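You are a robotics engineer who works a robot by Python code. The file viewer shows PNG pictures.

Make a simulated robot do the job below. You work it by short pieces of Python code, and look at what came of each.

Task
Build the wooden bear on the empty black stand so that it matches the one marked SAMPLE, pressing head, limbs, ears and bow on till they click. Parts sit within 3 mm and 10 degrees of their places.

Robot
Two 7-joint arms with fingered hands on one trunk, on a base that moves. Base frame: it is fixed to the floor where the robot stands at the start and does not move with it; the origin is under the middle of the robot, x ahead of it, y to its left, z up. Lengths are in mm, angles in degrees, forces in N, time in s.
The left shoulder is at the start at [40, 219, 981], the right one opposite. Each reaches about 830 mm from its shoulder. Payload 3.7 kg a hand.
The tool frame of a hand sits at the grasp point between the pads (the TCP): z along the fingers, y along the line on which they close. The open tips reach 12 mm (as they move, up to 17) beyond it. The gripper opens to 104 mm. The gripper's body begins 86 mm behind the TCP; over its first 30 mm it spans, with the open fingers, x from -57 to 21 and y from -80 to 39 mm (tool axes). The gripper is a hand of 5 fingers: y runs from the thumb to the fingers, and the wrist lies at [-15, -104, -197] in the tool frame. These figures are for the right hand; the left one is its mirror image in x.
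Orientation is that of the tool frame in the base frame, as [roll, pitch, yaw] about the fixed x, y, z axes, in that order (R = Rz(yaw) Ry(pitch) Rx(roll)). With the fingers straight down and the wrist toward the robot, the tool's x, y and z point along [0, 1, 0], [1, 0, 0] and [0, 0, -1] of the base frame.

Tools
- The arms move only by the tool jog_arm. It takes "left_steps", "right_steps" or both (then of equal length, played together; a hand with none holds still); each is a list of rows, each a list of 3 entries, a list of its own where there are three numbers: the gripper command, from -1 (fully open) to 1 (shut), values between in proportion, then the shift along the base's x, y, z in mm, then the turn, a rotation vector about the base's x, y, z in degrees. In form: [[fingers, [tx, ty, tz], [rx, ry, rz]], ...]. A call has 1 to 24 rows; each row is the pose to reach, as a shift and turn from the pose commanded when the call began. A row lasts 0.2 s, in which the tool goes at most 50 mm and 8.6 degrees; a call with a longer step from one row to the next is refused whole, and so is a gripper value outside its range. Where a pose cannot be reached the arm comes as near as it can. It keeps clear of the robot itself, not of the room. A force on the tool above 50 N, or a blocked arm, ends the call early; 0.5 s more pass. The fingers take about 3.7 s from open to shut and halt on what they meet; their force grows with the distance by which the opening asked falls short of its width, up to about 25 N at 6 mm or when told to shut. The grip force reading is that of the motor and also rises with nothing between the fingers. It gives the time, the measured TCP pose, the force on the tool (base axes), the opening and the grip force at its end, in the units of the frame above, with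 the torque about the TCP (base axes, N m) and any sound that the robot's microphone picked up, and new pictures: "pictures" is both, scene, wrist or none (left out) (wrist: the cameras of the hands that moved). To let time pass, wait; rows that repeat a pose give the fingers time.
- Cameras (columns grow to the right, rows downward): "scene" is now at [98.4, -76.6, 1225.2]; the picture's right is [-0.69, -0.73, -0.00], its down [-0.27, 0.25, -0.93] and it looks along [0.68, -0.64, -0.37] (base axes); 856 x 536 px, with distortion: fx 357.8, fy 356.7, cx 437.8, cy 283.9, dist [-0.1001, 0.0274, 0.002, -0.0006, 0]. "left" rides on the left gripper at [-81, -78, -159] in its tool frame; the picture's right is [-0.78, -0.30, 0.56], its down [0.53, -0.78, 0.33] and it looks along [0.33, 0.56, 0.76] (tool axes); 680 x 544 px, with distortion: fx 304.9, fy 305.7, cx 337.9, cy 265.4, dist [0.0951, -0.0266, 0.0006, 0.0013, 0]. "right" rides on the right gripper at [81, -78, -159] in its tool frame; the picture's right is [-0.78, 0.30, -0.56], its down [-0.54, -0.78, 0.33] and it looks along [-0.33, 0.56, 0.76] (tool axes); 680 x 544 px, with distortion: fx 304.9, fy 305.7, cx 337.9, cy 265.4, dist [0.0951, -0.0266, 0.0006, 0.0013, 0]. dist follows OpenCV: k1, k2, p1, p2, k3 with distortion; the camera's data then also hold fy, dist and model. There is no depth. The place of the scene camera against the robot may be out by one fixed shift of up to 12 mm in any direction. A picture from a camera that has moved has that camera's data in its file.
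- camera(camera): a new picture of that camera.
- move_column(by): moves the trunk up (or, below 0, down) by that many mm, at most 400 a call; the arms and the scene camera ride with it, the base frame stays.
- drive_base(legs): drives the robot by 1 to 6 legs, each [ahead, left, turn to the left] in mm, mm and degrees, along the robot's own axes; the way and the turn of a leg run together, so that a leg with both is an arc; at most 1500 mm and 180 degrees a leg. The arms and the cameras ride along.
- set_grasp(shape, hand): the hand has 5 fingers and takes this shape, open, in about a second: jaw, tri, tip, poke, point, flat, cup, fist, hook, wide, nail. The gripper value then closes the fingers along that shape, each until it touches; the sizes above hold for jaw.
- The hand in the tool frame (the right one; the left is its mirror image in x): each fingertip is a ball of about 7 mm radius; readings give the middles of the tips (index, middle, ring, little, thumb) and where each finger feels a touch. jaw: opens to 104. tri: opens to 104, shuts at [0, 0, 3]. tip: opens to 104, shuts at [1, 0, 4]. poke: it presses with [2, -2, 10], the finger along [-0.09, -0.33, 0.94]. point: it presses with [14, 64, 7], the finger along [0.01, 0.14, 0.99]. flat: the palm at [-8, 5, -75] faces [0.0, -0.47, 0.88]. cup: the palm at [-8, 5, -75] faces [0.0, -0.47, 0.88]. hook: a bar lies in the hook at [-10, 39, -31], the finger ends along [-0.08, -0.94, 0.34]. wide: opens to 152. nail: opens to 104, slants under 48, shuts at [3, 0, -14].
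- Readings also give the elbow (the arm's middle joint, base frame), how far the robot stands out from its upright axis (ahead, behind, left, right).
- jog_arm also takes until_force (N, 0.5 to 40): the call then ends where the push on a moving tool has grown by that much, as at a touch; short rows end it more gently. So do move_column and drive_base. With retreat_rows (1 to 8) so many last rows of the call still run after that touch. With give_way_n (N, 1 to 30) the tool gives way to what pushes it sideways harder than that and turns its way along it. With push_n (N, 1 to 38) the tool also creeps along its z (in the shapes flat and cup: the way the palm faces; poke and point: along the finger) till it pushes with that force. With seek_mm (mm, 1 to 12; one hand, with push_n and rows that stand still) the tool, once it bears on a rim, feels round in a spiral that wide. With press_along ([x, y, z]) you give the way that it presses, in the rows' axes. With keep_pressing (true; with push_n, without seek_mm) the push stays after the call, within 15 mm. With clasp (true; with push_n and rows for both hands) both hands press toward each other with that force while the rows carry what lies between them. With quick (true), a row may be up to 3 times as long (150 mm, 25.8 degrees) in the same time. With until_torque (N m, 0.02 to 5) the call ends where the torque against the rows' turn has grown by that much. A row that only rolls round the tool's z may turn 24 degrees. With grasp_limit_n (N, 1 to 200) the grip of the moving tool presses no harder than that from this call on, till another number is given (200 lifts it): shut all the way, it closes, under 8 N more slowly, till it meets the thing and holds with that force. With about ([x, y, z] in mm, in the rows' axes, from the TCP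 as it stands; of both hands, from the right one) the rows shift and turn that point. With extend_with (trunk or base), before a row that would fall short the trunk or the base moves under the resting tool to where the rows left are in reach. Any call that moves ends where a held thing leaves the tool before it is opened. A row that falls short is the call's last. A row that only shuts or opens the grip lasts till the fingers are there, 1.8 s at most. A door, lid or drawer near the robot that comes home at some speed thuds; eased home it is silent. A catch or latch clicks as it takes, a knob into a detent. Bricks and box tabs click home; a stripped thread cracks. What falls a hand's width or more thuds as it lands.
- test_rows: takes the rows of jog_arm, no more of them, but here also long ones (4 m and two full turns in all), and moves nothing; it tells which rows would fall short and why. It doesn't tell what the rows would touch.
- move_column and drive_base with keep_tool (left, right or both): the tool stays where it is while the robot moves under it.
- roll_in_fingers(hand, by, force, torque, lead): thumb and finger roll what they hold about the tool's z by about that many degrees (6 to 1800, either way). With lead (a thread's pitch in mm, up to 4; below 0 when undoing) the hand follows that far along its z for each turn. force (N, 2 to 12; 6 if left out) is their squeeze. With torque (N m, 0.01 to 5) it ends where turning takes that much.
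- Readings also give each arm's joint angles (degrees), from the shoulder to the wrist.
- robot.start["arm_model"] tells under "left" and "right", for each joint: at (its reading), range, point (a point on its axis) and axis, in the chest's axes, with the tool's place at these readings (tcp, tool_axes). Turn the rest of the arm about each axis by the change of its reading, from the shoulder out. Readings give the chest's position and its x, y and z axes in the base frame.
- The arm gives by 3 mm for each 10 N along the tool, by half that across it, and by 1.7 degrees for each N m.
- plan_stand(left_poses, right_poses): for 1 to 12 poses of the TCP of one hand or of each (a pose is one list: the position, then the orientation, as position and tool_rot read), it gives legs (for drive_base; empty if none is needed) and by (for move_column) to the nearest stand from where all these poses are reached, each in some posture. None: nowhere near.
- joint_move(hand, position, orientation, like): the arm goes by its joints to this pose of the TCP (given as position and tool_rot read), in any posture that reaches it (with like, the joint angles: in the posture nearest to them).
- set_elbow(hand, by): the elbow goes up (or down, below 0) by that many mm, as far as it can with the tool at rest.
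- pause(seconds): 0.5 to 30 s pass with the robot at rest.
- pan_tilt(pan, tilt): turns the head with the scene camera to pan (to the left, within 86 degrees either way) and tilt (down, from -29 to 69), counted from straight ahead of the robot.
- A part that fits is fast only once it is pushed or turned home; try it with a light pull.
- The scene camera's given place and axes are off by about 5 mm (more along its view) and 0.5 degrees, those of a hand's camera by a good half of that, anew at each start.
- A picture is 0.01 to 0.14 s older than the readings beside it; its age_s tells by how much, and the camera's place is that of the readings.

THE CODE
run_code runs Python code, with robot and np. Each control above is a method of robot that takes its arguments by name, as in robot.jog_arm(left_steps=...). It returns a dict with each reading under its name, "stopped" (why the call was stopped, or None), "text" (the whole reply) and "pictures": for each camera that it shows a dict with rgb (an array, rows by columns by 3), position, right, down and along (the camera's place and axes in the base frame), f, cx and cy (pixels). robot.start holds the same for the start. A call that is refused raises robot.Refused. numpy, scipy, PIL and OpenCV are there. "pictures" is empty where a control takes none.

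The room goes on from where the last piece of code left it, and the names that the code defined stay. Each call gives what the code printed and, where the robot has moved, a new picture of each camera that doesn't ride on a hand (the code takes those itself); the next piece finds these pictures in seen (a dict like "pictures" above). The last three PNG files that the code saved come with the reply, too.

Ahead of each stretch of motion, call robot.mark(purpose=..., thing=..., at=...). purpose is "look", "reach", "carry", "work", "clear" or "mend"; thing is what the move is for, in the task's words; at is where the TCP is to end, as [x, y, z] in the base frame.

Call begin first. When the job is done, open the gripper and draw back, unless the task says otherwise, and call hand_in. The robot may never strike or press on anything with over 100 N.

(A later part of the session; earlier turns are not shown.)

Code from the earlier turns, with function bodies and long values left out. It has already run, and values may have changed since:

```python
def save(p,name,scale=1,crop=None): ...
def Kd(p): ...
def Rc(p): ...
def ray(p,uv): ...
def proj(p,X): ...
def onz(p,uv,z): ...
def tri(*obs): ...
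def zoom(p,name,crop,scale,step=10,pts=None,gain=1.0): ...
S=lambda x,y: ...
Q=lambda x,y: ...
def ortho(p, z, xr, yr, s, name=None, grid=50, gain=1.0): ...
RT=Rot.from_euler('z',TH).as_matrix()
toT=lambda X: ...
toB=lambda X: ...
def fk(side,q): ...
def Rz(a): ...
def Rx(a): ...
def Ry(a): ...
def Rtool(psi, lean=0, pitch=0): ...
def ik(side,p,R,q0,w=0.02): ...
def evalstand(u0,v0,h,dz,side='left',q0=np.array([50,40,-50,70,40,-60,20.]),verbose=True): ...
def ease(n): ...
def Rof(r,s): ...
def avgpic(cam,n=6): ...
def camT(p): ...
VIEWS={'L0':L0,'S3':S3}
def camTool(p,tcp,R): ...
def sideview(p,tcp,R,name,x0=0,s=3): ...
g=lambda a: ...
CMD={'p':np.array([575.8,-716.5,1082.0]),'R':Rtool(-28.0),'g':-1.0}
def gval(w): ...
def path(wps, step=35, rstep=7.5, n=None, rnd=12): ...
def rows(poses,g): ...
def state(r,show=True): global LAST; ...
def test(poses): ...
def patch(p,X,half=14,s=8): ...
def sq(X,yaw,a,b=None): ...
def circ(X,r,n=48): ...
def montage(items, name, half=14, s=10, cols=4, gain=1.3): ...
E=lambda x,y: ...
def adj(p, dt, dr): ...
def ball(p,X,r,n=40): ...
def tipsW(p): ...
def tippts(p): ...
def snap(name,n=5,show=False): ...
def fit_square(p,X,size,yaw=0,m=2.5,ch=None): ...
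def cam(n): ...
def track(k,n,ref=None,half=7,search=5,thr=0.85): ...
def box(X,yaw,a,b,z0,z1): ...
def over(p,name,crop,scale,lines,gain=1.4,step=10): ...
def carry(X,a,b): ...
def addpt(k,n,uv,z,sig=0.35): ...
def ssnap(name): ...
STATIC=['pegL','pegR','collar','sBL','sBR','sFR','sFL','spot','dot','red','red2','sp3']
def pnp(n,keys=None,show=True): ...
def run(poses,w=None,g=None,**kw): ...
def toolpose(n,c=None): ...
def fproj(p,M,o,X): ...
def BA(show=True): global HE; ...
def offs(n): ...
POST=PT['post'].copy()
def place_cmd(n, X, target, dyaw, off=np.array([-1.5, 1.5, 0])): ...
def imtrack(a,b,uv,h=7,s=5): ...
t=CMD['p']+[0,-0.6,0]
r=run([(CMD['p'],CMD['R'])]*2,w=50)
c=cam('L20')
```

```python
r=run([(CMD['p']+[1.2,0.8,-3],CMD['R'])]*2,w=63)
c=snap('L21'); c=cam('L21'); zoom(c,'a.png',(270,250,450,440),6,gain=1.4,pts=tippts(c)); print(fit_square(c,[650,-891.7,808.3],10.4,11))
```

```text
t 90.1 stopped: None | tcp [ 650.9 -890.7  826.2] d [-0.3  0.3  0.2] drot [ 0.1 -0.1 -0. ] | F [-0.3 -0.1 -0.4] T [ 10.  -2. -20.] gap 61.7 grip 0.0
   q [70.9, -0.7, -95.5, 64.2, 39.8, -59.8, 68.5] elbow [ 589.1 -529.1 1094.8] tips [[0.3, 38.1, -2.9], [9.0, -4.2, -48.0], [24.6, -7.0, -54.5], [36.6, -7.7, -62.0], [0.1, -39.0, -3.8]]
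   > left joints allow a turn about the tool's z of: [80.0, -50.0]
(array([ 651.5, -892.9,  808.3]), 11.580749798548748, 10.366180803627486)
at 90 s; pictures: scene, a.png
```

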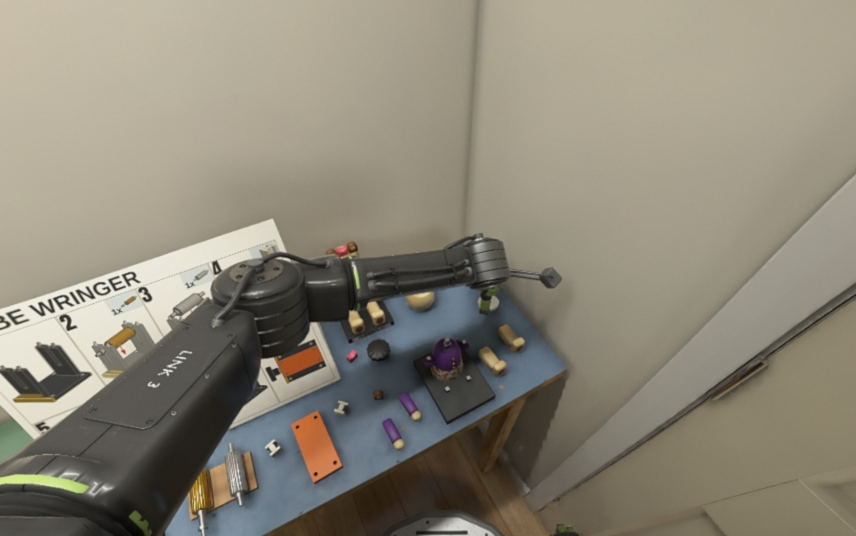

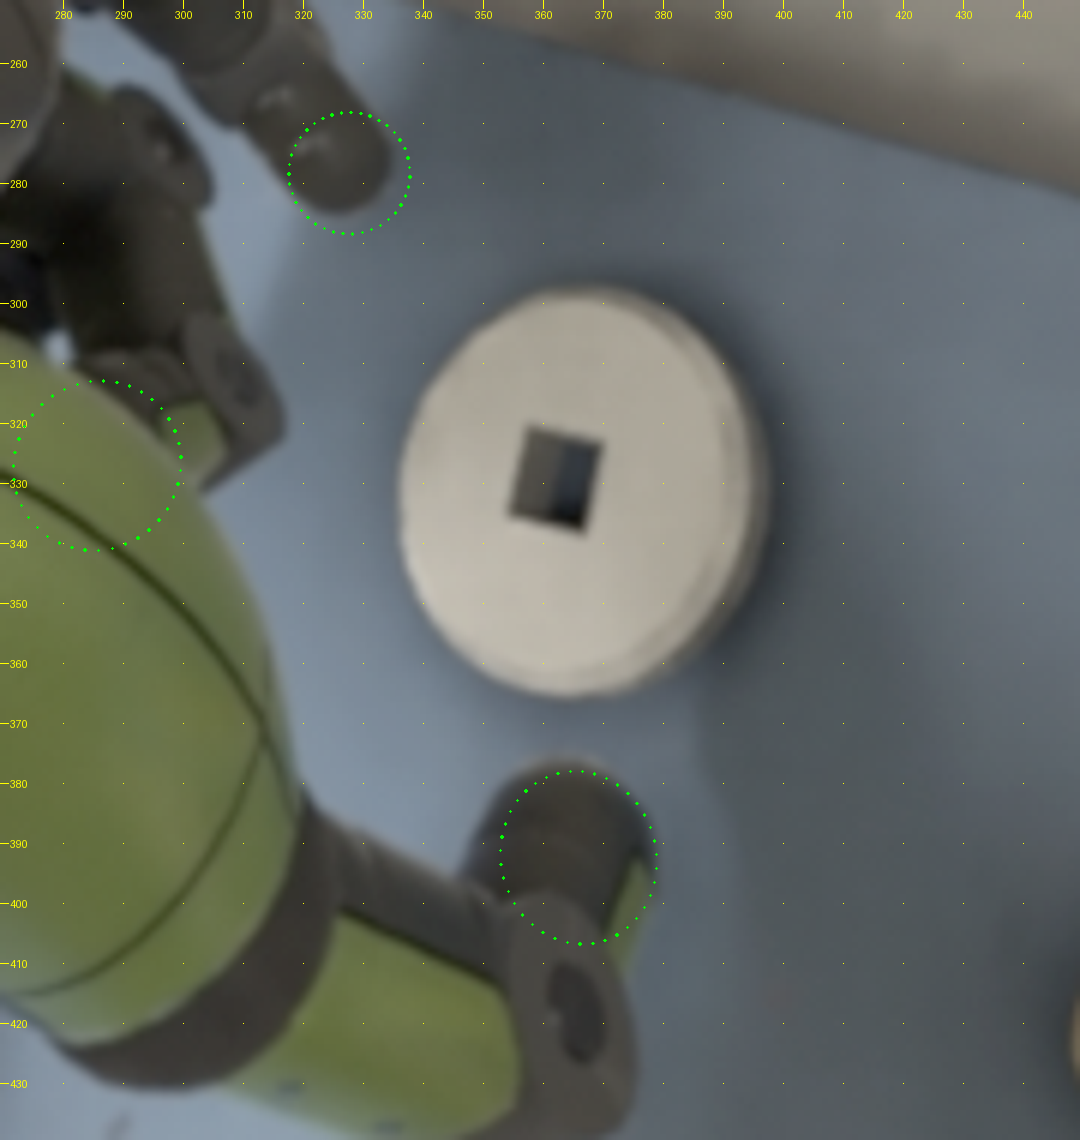

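```python
r=run([(CMD['p']+[0.6,-1.5,-d],CMD['R']) for d in (7,14)],w=57)
c=snap('L22'); c=cam('L22'); zoom(c,'a.png',(270,250,450,440),5,gain=1.4,pts=tippts(c)); Y=fit_square(c,[651,-892,808.3],10.4,11); print(Y,(Y[0]-c['tcp'])@c['R'])
```

```text
t 91.1 stopped: None | tcp [ 651.3 -892.1  811.1] d [-0.4  0.4 -0.9] drot [ 0.1 -0.1 -0. ] | F [ 0.1  0.9 -0.6] T [-12. -49. -10.] gap 57.9 grip 0.0
   q [69.3, -1.7, -95.8, 61.7, 38.8, -58.1, 68.3] elbow [ 582.4 -531.6 1090.7] tips [[0.4, 33.2, -6.5], [9.0, -4.2, -48.0], [25.1, -7.2, -56.5], [36.0, -7.3, -62.9], [0.5, -32.9, -6.3]]
   > left joints allow a turn about the tool's z of: [70.0, -40.0]
(array([ 652. , -891.8,  808.3]), 12.660498104899569, 10.35046457937955) [0.6 0.3 2.8]
at 91 s; pictures: scene, a.png
```

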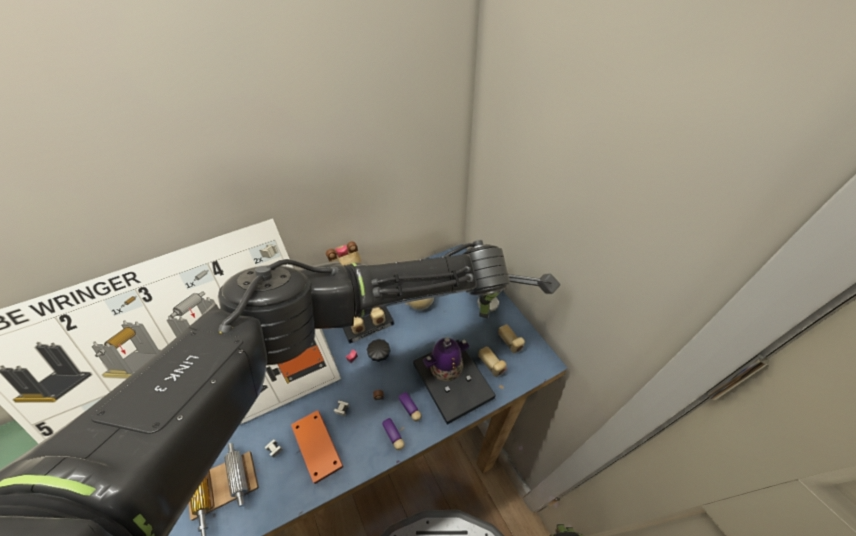

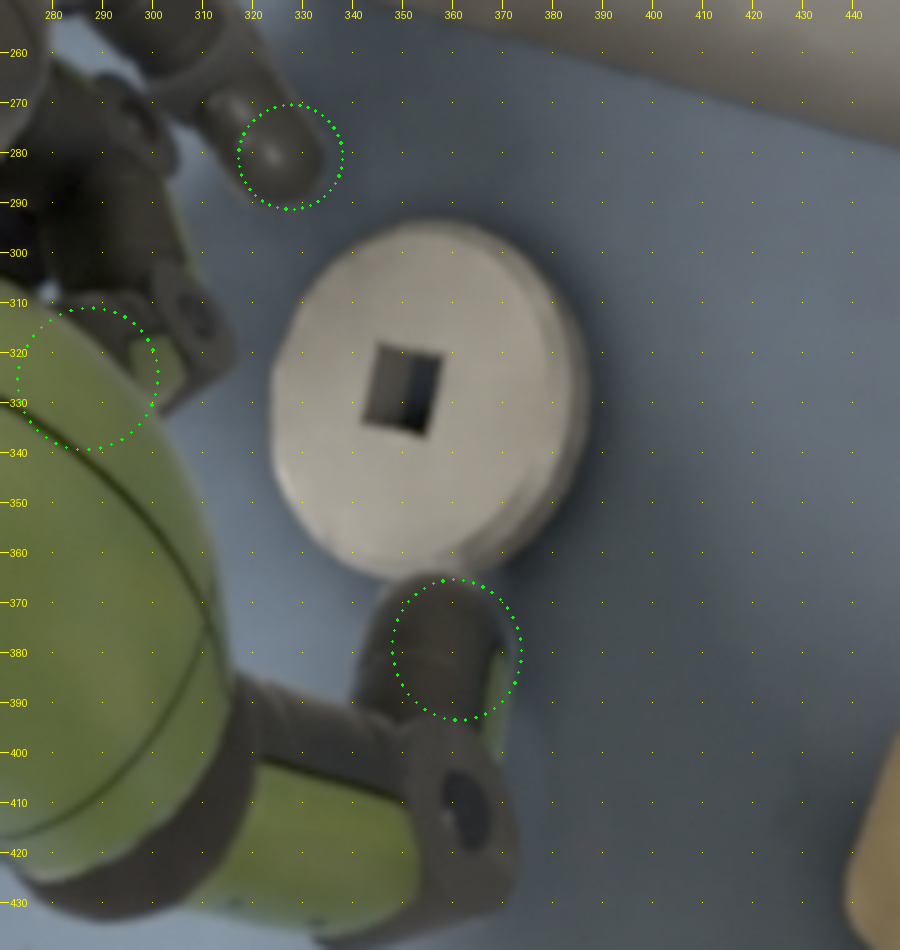

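```python
t=CMD['p'].copy()
r=run([(t-[0,0,d],CMD['R']) for d in (4,8,10,12,14,16,18)],until_force=3)
if r['left_position'][2]<804:
    r=run([(CMD['p'],CMD['R'])]*2,g=1,grasp_limit_n=6,push_n=4)
    if r['left_gripper_force']<3: r=run([(CMD['p'],CMD['R'])],g=1)
    snap('L23'); c=cam('L23'); zoom(c,'a.png',(270,250,450,440),5,gain=1.4,pts=tippts(c)); Y=fit_square(c,[651.5,-892,808.3],10.4,11); print(Y,(Y[0]-c['tcp'])@c['R'])
```

```text
t 92.8 stopped: stopped in row 6 (left hand): the force on the tool changed by as much as was asked; the commanded pose now lies on the row's line, as far along as the tool got | tcp [ 651.  -893.8  802. ] d [-0.7 -1.3  0. ] drot [ 0.1 -0.2 -0. ] | F [-0.3  0.6  0.3] T [-44. -10.   0.] gap 57.0 grip 0.0
   q [66.3, -2.2, -92.7, 59.8, 35.5, -58.0, 66.3] elbow [ 579.9 -534.2 1074.3] tips [[-0.3, 36.1, -6.0], [9.0, -4.2, -48.0], [24.9, -7.5, -54.2], [36.7, -8.3, -62.0], [0.3, -36.4, -7.9]]
   > left_touch: [[-3.4, 35.1, 0.6], -, -, -, -]
   > left joints allow a turn about the tool's z of: [70.0, -40.0]
   > stopped in row 6 (left hand): the force on the tool changed by as much as was asked; the commanded pose now lies on the row's line, as far along as the tool got
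t 96.0 stopped: stopped in row 2 (left hand): the held thing left the tool; the commanded pose is now the measured one | tcp [ 651.3 -893.1  800.6] d [-0.5 -0.7  0. ] drot [ 0.1 -0.1 -0. ] | F [ 0.9 -0.6  1.6] T [-17.  14.  20.] gap 3.6 grip 6.2
   q [66.1, -2.4, -92.6, 59.4, 35.5, -57.8, 66.1] elbow [ 577.5 -529.7 1071.2] tips [[-3.5, 4.8, -15.5], [9.6, -1.8, -59.3], [26.0, -3.9, -65.8], [36.8, -5.4, -69.7], [-3.3, -8.2, -17.3]]
   > left_mean force: [1.13, -0.4, 3.61]
   > left_touch: [[-6.6, 6.6, -8.9], -, -, -, -]
   > left joints allow a turn about the tool's z of: [70.0, -40.0]
   > stopped in row 2 (left hand): the held thing left the tool; the commanded pose is now the measured one
(array([ 653.5, -890.7,  808.3]), 19.661852036674784, 12.999999999999998) [ 3.4  0.  -7.7]
at 96 s; pictures: scene, a.png
```

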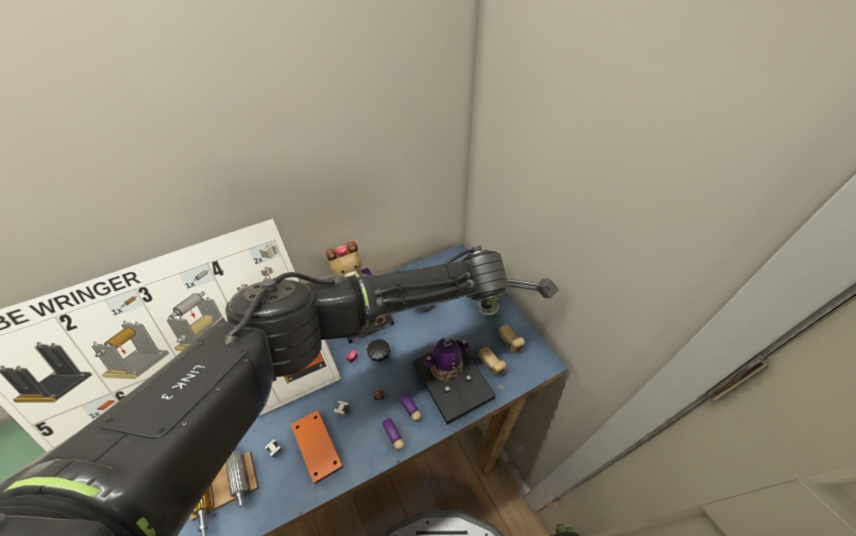

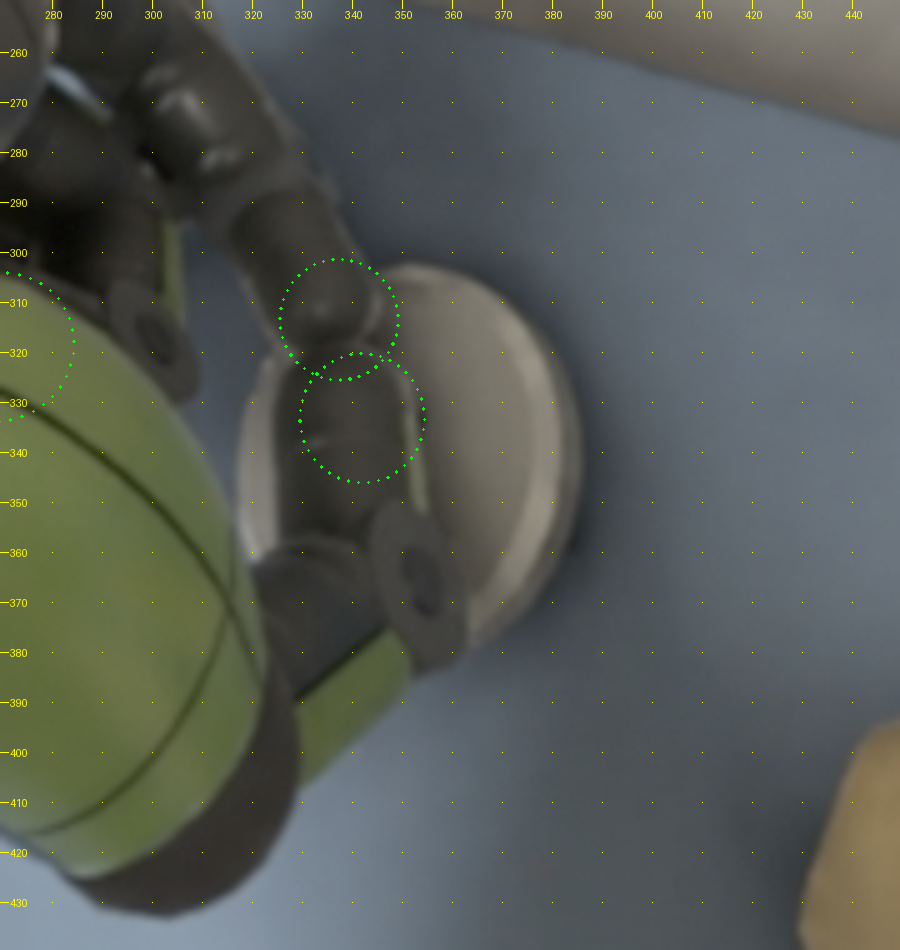

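```python
CMD['p']=toT(r['left_position']); CMD['R']=RT.T@Rof(r,'left')
Rn=Rtool(-40,0,2.5)
r=run([(CMD['p']+[0,0,8],CMD['R']),(CMD['p']+[-2,3,14],Rn),(CMD['p']+[-2,5,14],Rn),(CMD['p']+[-2,5,14],Rn)],g=[1,1,gval(55),gval(55)])
snap('L24'); c=cam('L24'); zoom(c,'a.png',(270,250,450,440),5,gain=1.4,pts=tippts(c))
montage([('collar',c,np.array([650,-887,808.3]),[])],'b.png',half=35,s=8,cols=1)
```

```text
t 97.3 stopped: None | tcp [ 649.9 -890.6  814.2] d [ 0.6 -2.5 -0.4] drot [-0.1  0.2 -0.2] | F [-0.   0.4 -0.3] T [ -5. -19.   0.] gap 54.3 grip 0.0
   q [66.4, 0.7, -92.5, 66.2, 31.5, -59.5, 70.3] elbow [ 582.2 -516.7 1072.5] tips [[-0.3, 33.7, -9.4], [8.3, -4.0, -47.3], [25.0, -7.2, -57.7], [36.6, -8.5, -62.2], [0.2, -34.2, -9.4]]
   > left joints allow a turn about the tool's z of: [40.0, -50.0]
at 97 s; pictures: scene, a.png, b.png
```

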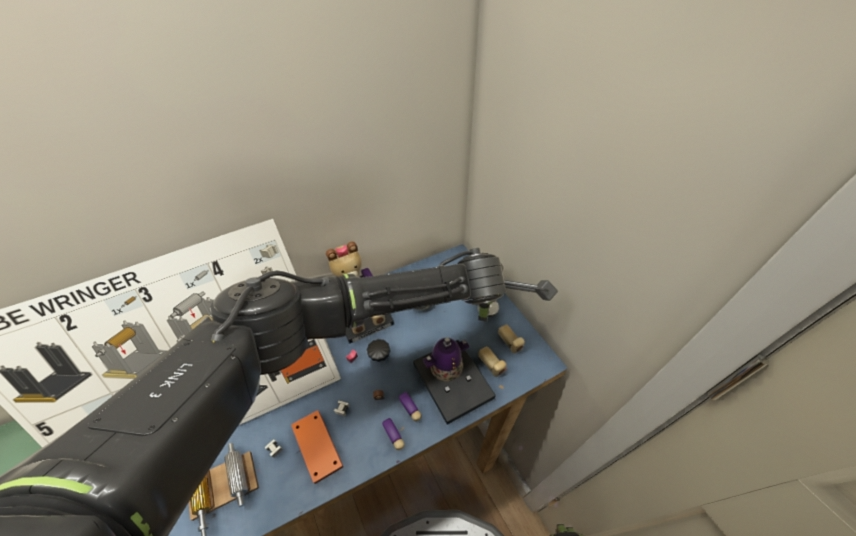

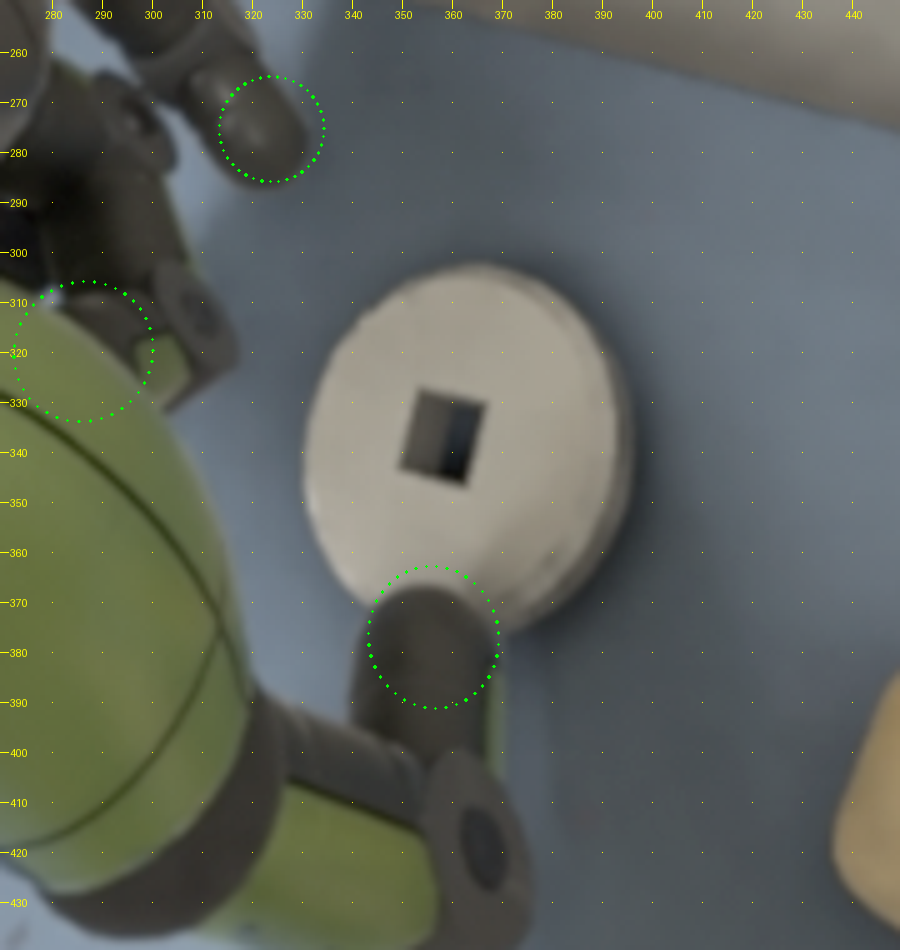

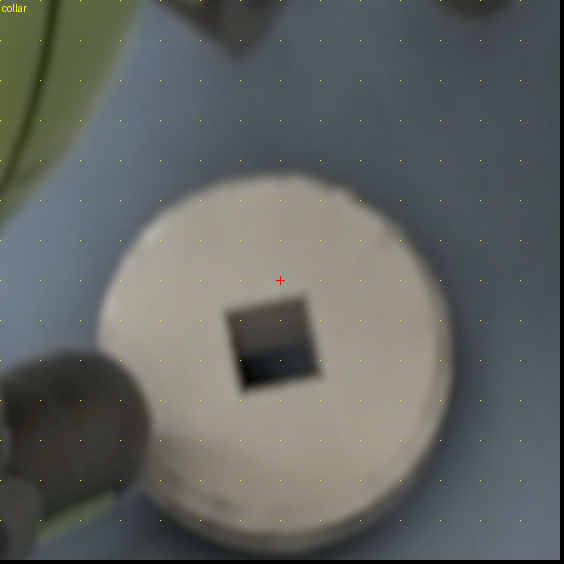

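```python
t=CMD['p']+[-7.5,3.6,0]
r=run([(t-[0,0,d],CMD['R']) for d in (3,8,12,14,16,18,20)],until_force=4)
snap('L25'); c=cam('L25'); Y=fit_square(c,[642.1,-886.1,808.3],10.4,11); print(Y,(Y[0]-c['tcp'])@c['R'])
if r['left_position'][2]<801.5:
    r=run([(CMD['p']-[0,0,2.5],CMD['R'])]*2,w=51.8)
snap('L26'); c=cam('L26'); zoom(c,'a.png',(270,250,450,440),5,gain=1.4,pts=tippts(c)); Y=fit_square(c,Y[0],10.4,11); print(Y,(Y[0]-c['tcp'])@c['R'])
```

```text
t 99.3 stopped: stopped in row 7 (left hand): the force on the tool changed by as much as was asked; the commanded pose now lies on the row's line, as far along as the tool got | tcp [ 642.5 -885.1  800.5] d [ 0.7 -0.5  0. ] drot [-0.1  0.2 -0.2] | F [0.5 0.6 1.8] T [ 21.  46. -10.] gap 54.7 grip 0.1
   q [64.7, 0.8, -92.9, 66.6, 29.6, -59.3, 71.4] elbow [ 578.6 -515.2 1061.7] tips [[-0.5, 35.0, -9.0], [8.3, -4.0, -47.3], [25.0, -7.0, -55.6], [36.6, -8.5, -62.2], [0.2, -34.2, -9.4]]
   > left_touch: [-, -, -, -, [4.2, -31.0, -0.3]]
   > left joints allow a turn about the tool's z of: [40.0, -50.0]
   > stopped in row 7 (left hand): the force on the tool changed by as much as was asked; the commanded pose now lies on the row's line, as far along as the tool got
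(array([ 642.6, -886.8,  808.3]), 11.681262057643446, 10.506736230901504) [-1.3  1.5 -7.7]
t 100.1 stopped: None | tcp [ 642.6 -887.1  796.5] d [ 0.8 -2.6 -1.5] drot [-0.1  0.2 -0.2] | F [0.1 0.6 1.1] T [-10.   2. -20.] gap 51.3 grip 0.1
   q [64.4, 0.6, -92.9, 66.1, 29.3, -58.9, 71.5] elbow [ 579.1 -515.1 1062.6] tips [[0.4, 33.0, -11.2], [8.9, -3.6, -47.5], [25.0, -7.0, -55.6], [36.5, -8.7, -62.4], [-1.5, -33.2, -12.8]]
   > left_touch: [-, -, -, -, [2.7, -29.6, -3.7]]
   > left joints allow a turn about the tool's z of: [40.0, -50.0]
(array([ 644.1, -886.5,  808.3]), 10.828486235047897, 10.604485428073094) [  1.4   1.3 -11.8]
at 100 s; pictures: scene, a.png
```

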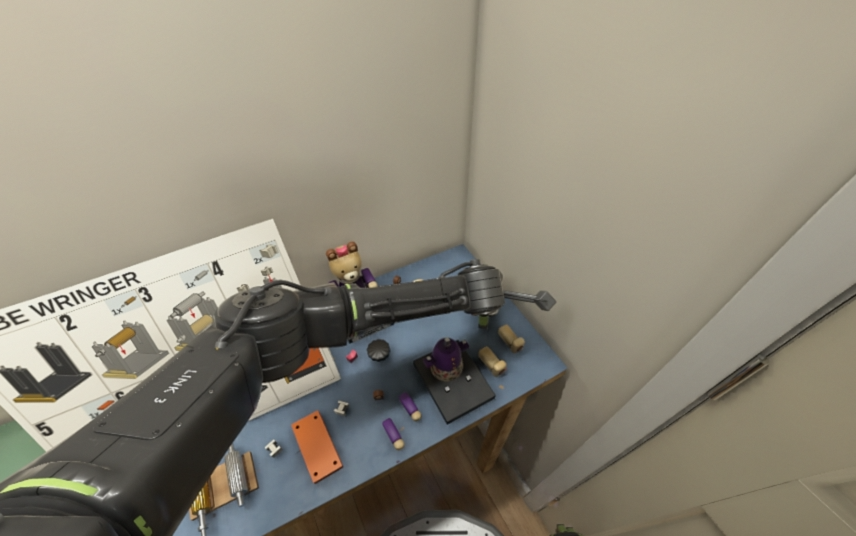

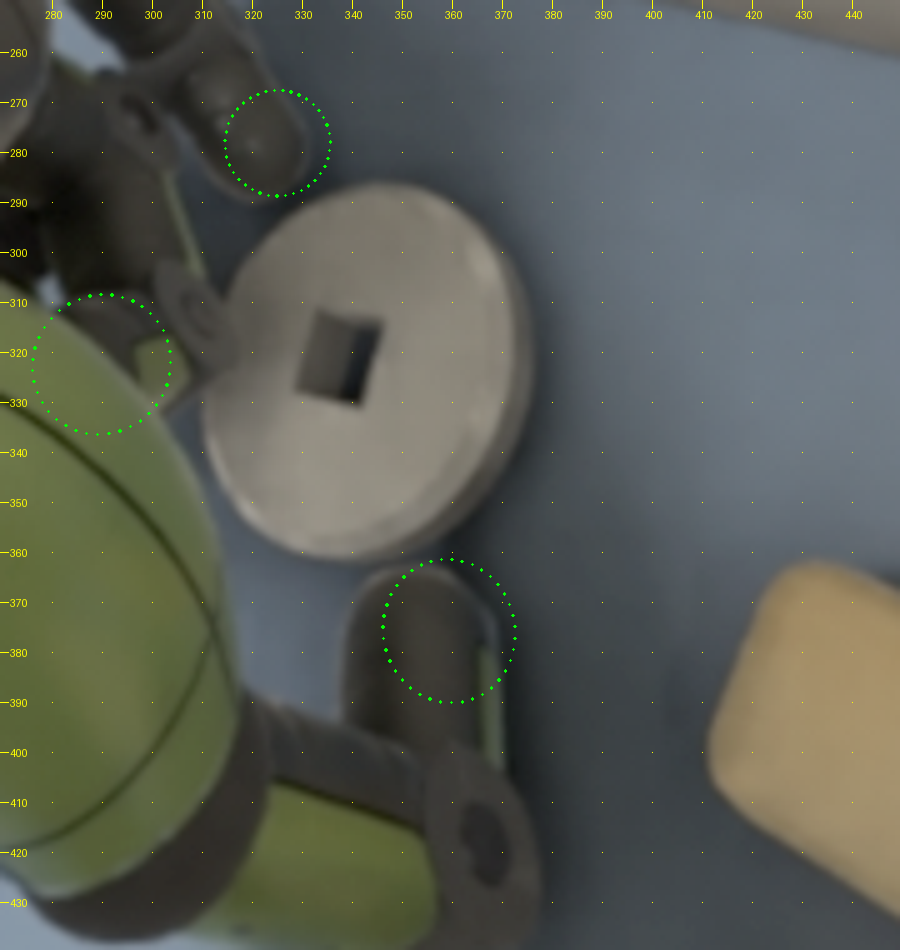

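```python
r=run([(CMD['p']+[0.3,0,-1.8],Rtool(-40,0,-0.3))]*2,w=48.5,push_n=3)
r=run([(CMD['p'],CMD['R'])],w=36,grasp_limit_n=6,push_n=3)
snap('L27'); c=cam('L27'); zoom(c,'a.png',(270,250,450,440),5,gain=1.4,pts=tippts(c)); Y=fit_square(c,Y[0],10.4,11); print(Y,(Y[0]-c['tcp'])@c['R'])
```

```text
t 101.0 stopped: None | tcp [ 643.7 -886.4  793.3] d [ 1.6 -1.8  0. ] drot [-0.4 -0.   0.2] | F [-0.5 -1.   2.5] T [19. 37. 20.] gap 47.8 grip 0.0
   q [64.5, -0.5, -92.2, 63.3, 32.6, -58.8, 68.9] elbow [ 576.3 -520.1 1064.2] tips [[-1.8, 31.9, -14.6], [8.9, -3.6, -47.5], [25.0, -7.0, -55.6], [36.1, -7.9, -62.4], [-1.3, -31.2, -14.5]]
   > left_touch: [-, -, -, -, [2.2, -26.8, -5.9]]
   > left joints allow a turn about the tool's z of: [40.0, -40.0]
t 102.4 stopped: None | tcp [ 643.4 -886.   791.9] d [ 1.3 -1.4  0. ] drot [-0.5 -0.1  0.2] | F [0.9 0.3 2.8] T [-17.  14.  10.] gap 40.1 grip 6.3
   q [64.3, -0.5, -92.2, 63.2, 32.3, -58.7, 69.0] elbow [ 576.1 -520.1 1063.4] tips [[-2.3, 26.2, -13.9], [9.1, -4.1, -54.8], [25.1, -6.7, -63.0], [36.0, -6.5, -68.0], [-1.2, -26.6, -14.8]]
   > left_touch: [[-2.2, 21.9, -12.6], -, -, -, [-2.4, -22.4, -14.2]]
   > left joints allow a turn about the tool's z of: [40.0, -40.0]
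(array([ 643.3, -888. ,  808.3]), 11.834400701972989, 10.66114062441872) [ -1.7   1.3 -16.4]
at 102 s; pictures: scene, a.png
```

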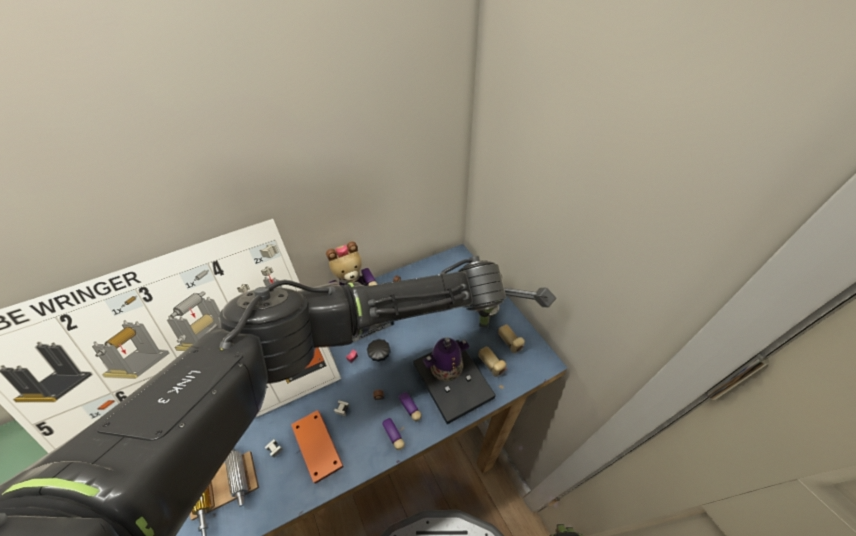

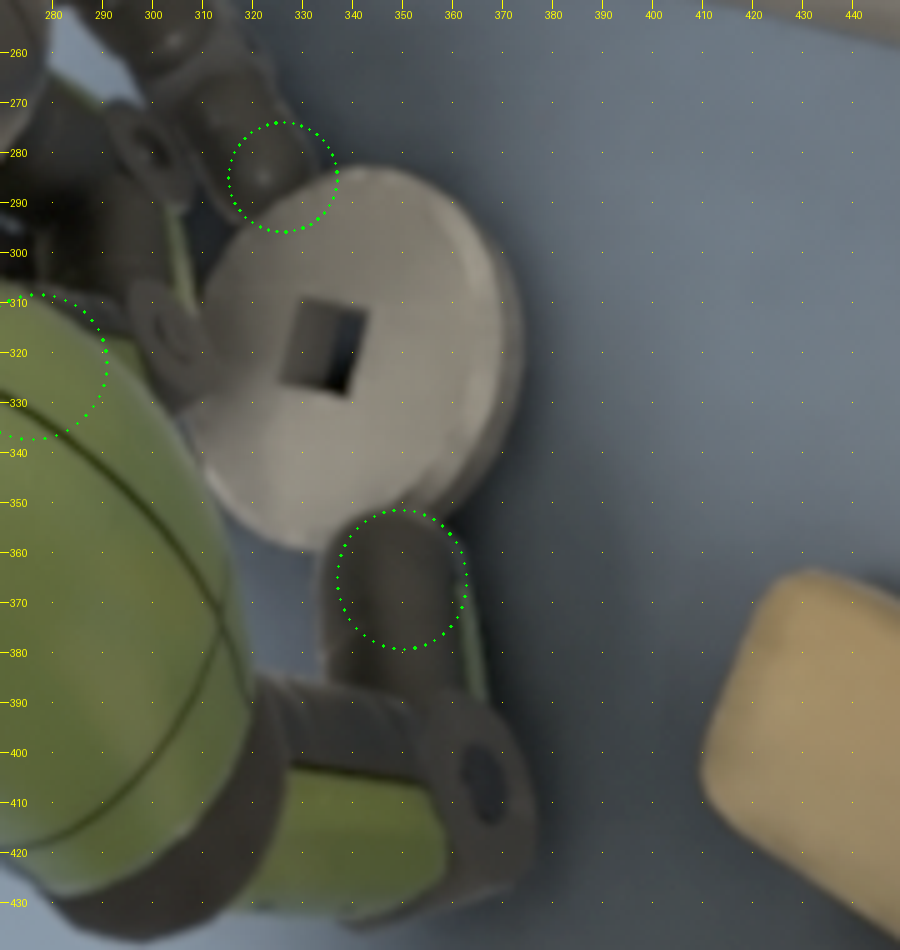

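```python
c=cam('L27'); v=VIEWS['L27']
# height of the collar top along the ray such that the hole lies between the two touches
for z in (806,807,808,809,810): print(z,(onz(c,proj(c,Y[0])[0],z)-v['tcp'])@v['R'])
C27=onz(c,proj(c,Y[0])[0],808.6); yC=11.6
STATIC.remove('collar')
t,Rt=place_cmd('L27',C27-[0,0,8],POST+[0,0,9],-yC,off=np.array([0.8,-1.2,0])); print(t)
robot.mark(purpose='carry',thing='collar',at=list(toB(t-[0,0,25])))
p0=CMD['p'].copy()
ps=[(p0+[0,0,7],CMD['R'])]+path([(p0+[0,0,70],None),((610,-820,925),Rt),(t+[6,-8,14],Rt),(t,Rt)],step=28)
if test(ps):
    r=run(ps); snap('L28'); c=pnp('L28')
    C28,y28,_=fit_square(c,carry(C27,cam('L27'),c),10.4,0); print(C28,y28,carry(C27,cam('L27'),c),POST)
    over(c,'a.png',(280,260,470,410),6,[sq(C28,y28,10.5),circ(C28,20),circ(C28-[0,0,6],22.3)]+box(POST,0,7,7,POST[2]-10,POST[2]))
```

```text
806 [ -0.4   2.5 -14.1]
807 [ -1.    2.  -15.1]
808 [ -1.5   1.4 -16.1]
809 [ -2.    0.9 -17.1]
810 [ -2.6   0.4 -18.1]
[ 559.2 -739.7  909.1]
every row is in reach
t 105.2 stopped: None | tcp [ 561.4 -740.4  910.8] d [ 2.1 -0.7  1.7] drot [-0.3  0.1  0. ] | F [ 0.4 -0.5  0. ] T [  7. -12.   0.] gap 38.3 grip 5.9
   q [71.2, 26.7, -89.5, 119.3, 36.7, -78.2, 72.2] elbow [ 639.7 -386.6 1107. ] tips [[-2.3, 26.2, -13.9], [8.6, -2.2, -59.2], [25.2, -4.6, -64.7], [37.5, -5.3, -71.0], [-1.2, -26.6, -14.8]]
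   > left_touch: [[-0.3, 22.4, -12.7], -, -, -, [-1.9, -21.8, -14.4]]
   > left joints allow a turn about the tool's z of: [220.0, -110.0]
L28 pnp {'pegL': 0.2, 'pegR': 0.1, 'sFR': 0.4, 'sFL': 0.4, 'spot': 0.1, 'sp3': 0.0} true-read [-0.3 -0.2  0.1]
[ 562.5 -743.1  924.9] 19.999999999999996 [ 560.3 -743.1  924.9] [ 559.4 -742.8  908.8]
at 105 s; pictures: scene, a.png
```

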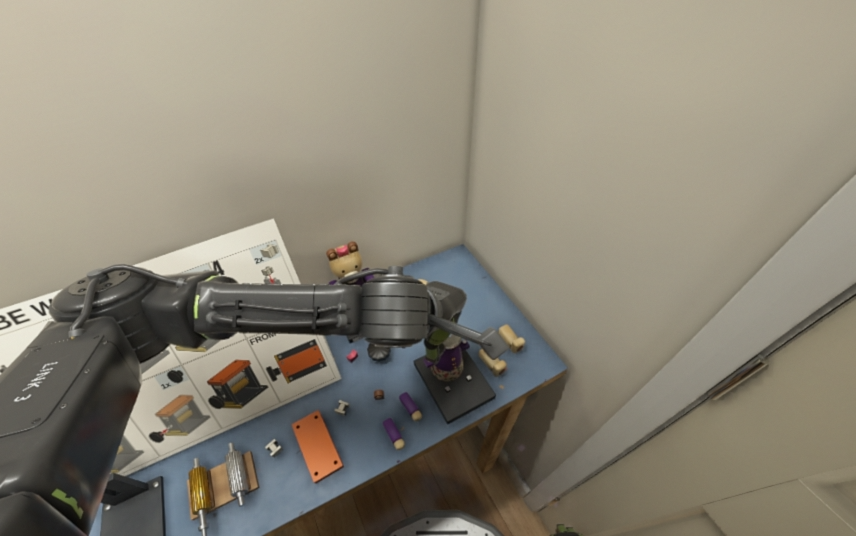

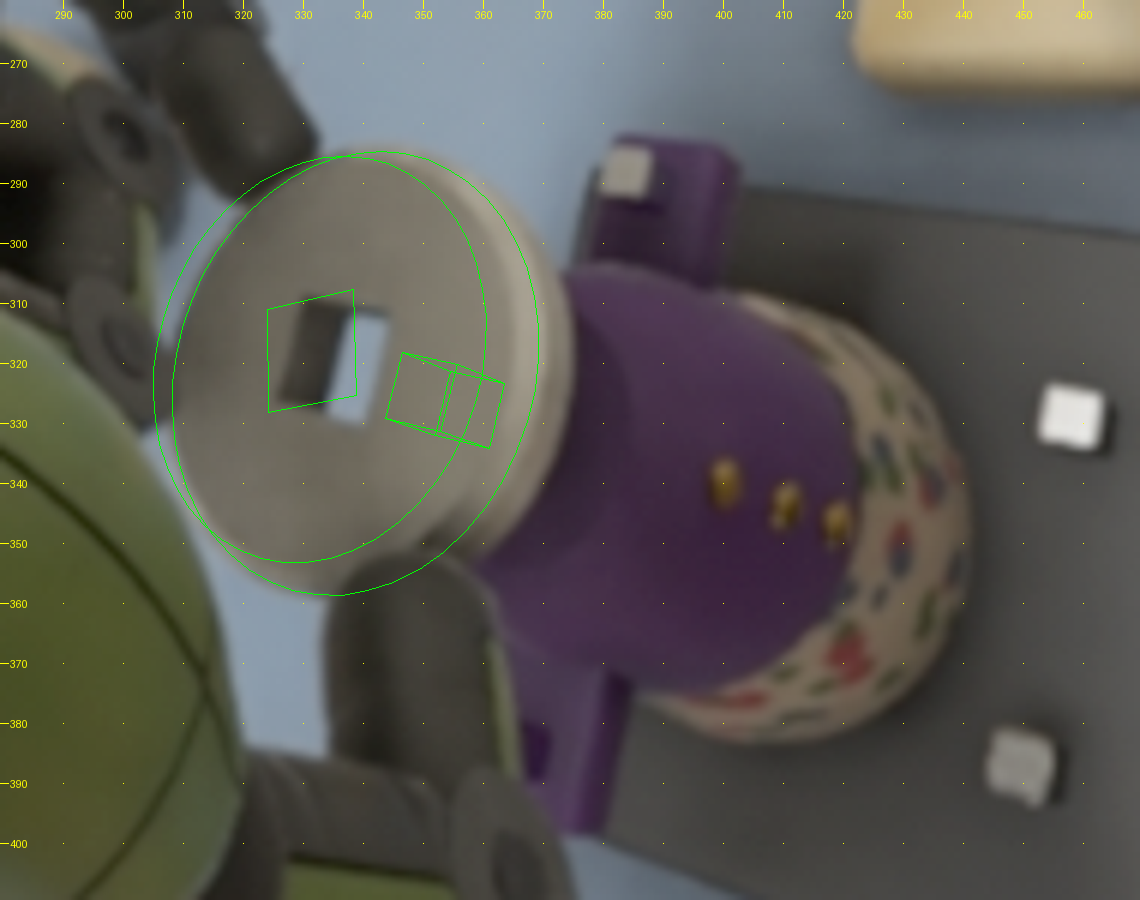

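```python
c=cam('L28'); W=np.array([onz(c,uv,924.9) for uv in [(329.5,309),(344.3,311.8),(340,330.3),(325.7,326)]]); print(W,W.mean(0)); C28=W.mean(0)
t=CMD['p']+[POST[0]-C28[0],POST[1]-C28[1],0]
r=run([(t-[0,0,d],CMD['R']) for d in (4,7,9.5,12,15,17.5,20,22,24,26,28,30)],until_force=2.5)
snap('L29'); c=pnp('L29'); C29=carry(C28,cam('L28'),c); print(C29)
over(c,'a.png',(280,260,470,410),6,[sq(C29,0,10.5)]+[sq(POST,0,7)]); zoom(c,'b.png',(300,280,390,370),10,gain=1.5)
```

```text
[[ 565.6 -748.1  924.9]
 [ 554.5 -748.2  924.9]
 [ 554.2 -737.5  924.9]
 [ 565.  -737.9  924.9]] [ 559.8 -742.9  924.9]
t 107.5 stopped: stopped in row 9 (left hand): the force on the tool changed by as much as was asked; the commanded pose now lies on the row's line, as far along as the tool got | tcp [ 558.7 -741.   889.7] d [-0.1 -1.4 -0. ] drot [-0.3  0.1  0. ] | F [ 1.3 -0.5  1.3] T [10. -2. 30.] gap 38.4 grip 6.2
   q [68.9, 26.6, -90.8, 118.1, 33.7, -76.7, 72.4] elbow [ 635.7 -384.8 1094.8] tips [[-2.3, 26.2, -13.9], [8.6, -2.2, -59.2], [25.2, -4.6, -64.7], [37.5, -5.3, -71.0], [-1.2, -26.6, -14.8]]
   > left_touch: [[-0.7, 21.9, -13.5], -, -, -, [-1.9, -20.7, -13.7]]
   > left joints allow a turn about the tool's z of: [220.0, -110.0]
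   > stopped in row 9 (left hand): the force on the tool changed by as much as was asked; the commanded pose now lies on the row's line, as far along as the tool got
L29 pnp {'pegL': 0.1, 'pegR': 0.1, 'sFR': 0.6, 'sFL': 0.0, 'spot': 0.2, 'sp3': 0.1} true-read [-0.3 -0.5  0.2]
[ 559.4 -742.5  904.7]
at 107 s; pictures: scene, a.png, b.png
```

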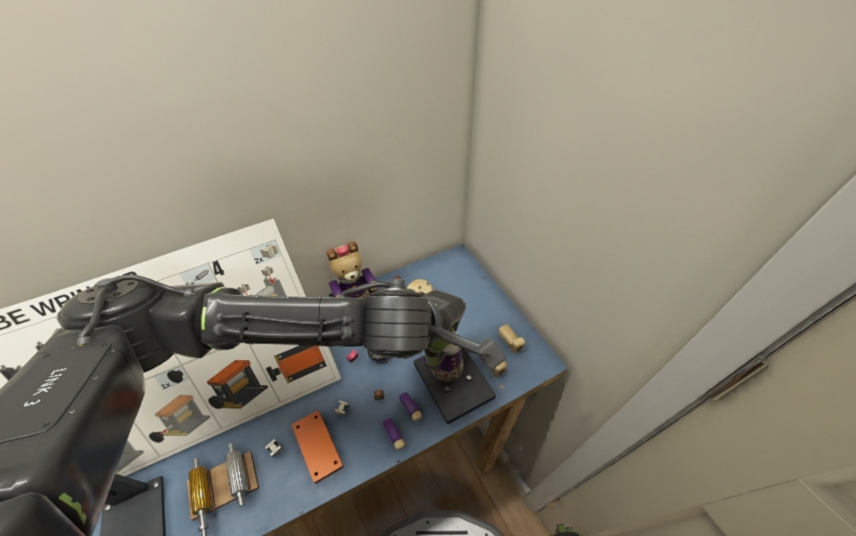

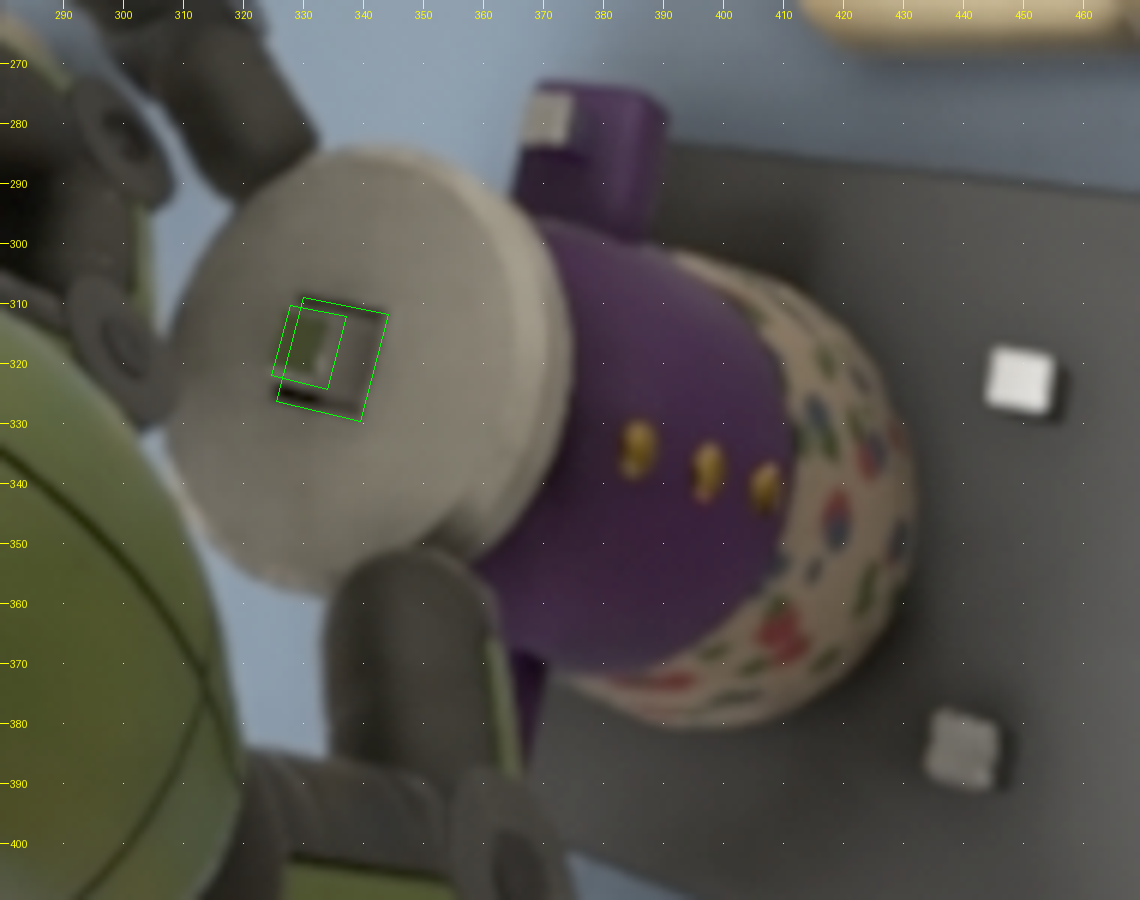

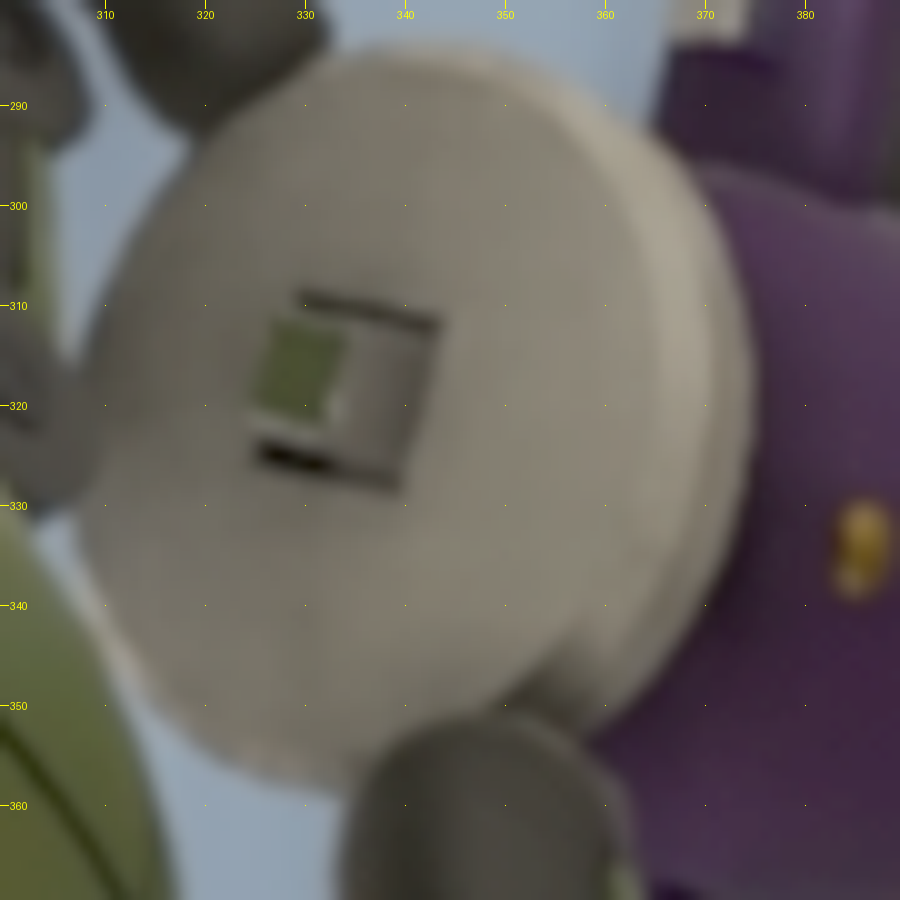

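```python
robot.mark(purpose='work',thing='collar',at=list(toB(CMD['p']-[0,0,5])))
r=run([(CMD['p']+[0.3,0,0],CMD['R'])]*5,push_n=3.5)
snap('L30'); c=pnp('L30'); C30=carry(C28,cam('L28'),c); print(C30)
zoom(c,'b.png',(290,265,420,385),8,gain=1.5)
```

```text
t 108.6 stopped: None | tcp [ 560.  -740.4  885.8] d [ 0.9 -0.8  0. ] drot [-0.3  0.2  0. ] | F [ 1.2 -2.1  0.6] T [ -2. -10.   0.] gap 38.4 grip 6.1
   q [68.6, 26.8, -91.0, 117.9, 33.4, -76.3, 72.3] elbow [ 635.4 -384.  1094.3] tips [[-1.9, 27.6, -14.3], [8.6, -2.2, -59.2], [25.2, -4.6, -64.7], [37.5, -5.3, -71.0], [-1.2, -26.6, -14.8]]
   > left_mean force: [1.62, -0.81, 0.75]
   > left_touch: [[-1.1, 22.5, -13.9], -, -, -, [-2.4, -21.7, -14.0]]
   > left joints allow a turn about the tool's z of: [220.0, -110.0]
L30 pnp {'pegL': 0.2, 'pegR': 0.1, 'sFR': 0.6, 'sFL': 0.3, 'spot': 0.1, 'sp3': 0.1} true-read [-0.2  0.2 -0.2]
[ 559.5 -742.3  902.7]
at 109 s; pictures: scene, b.png
```

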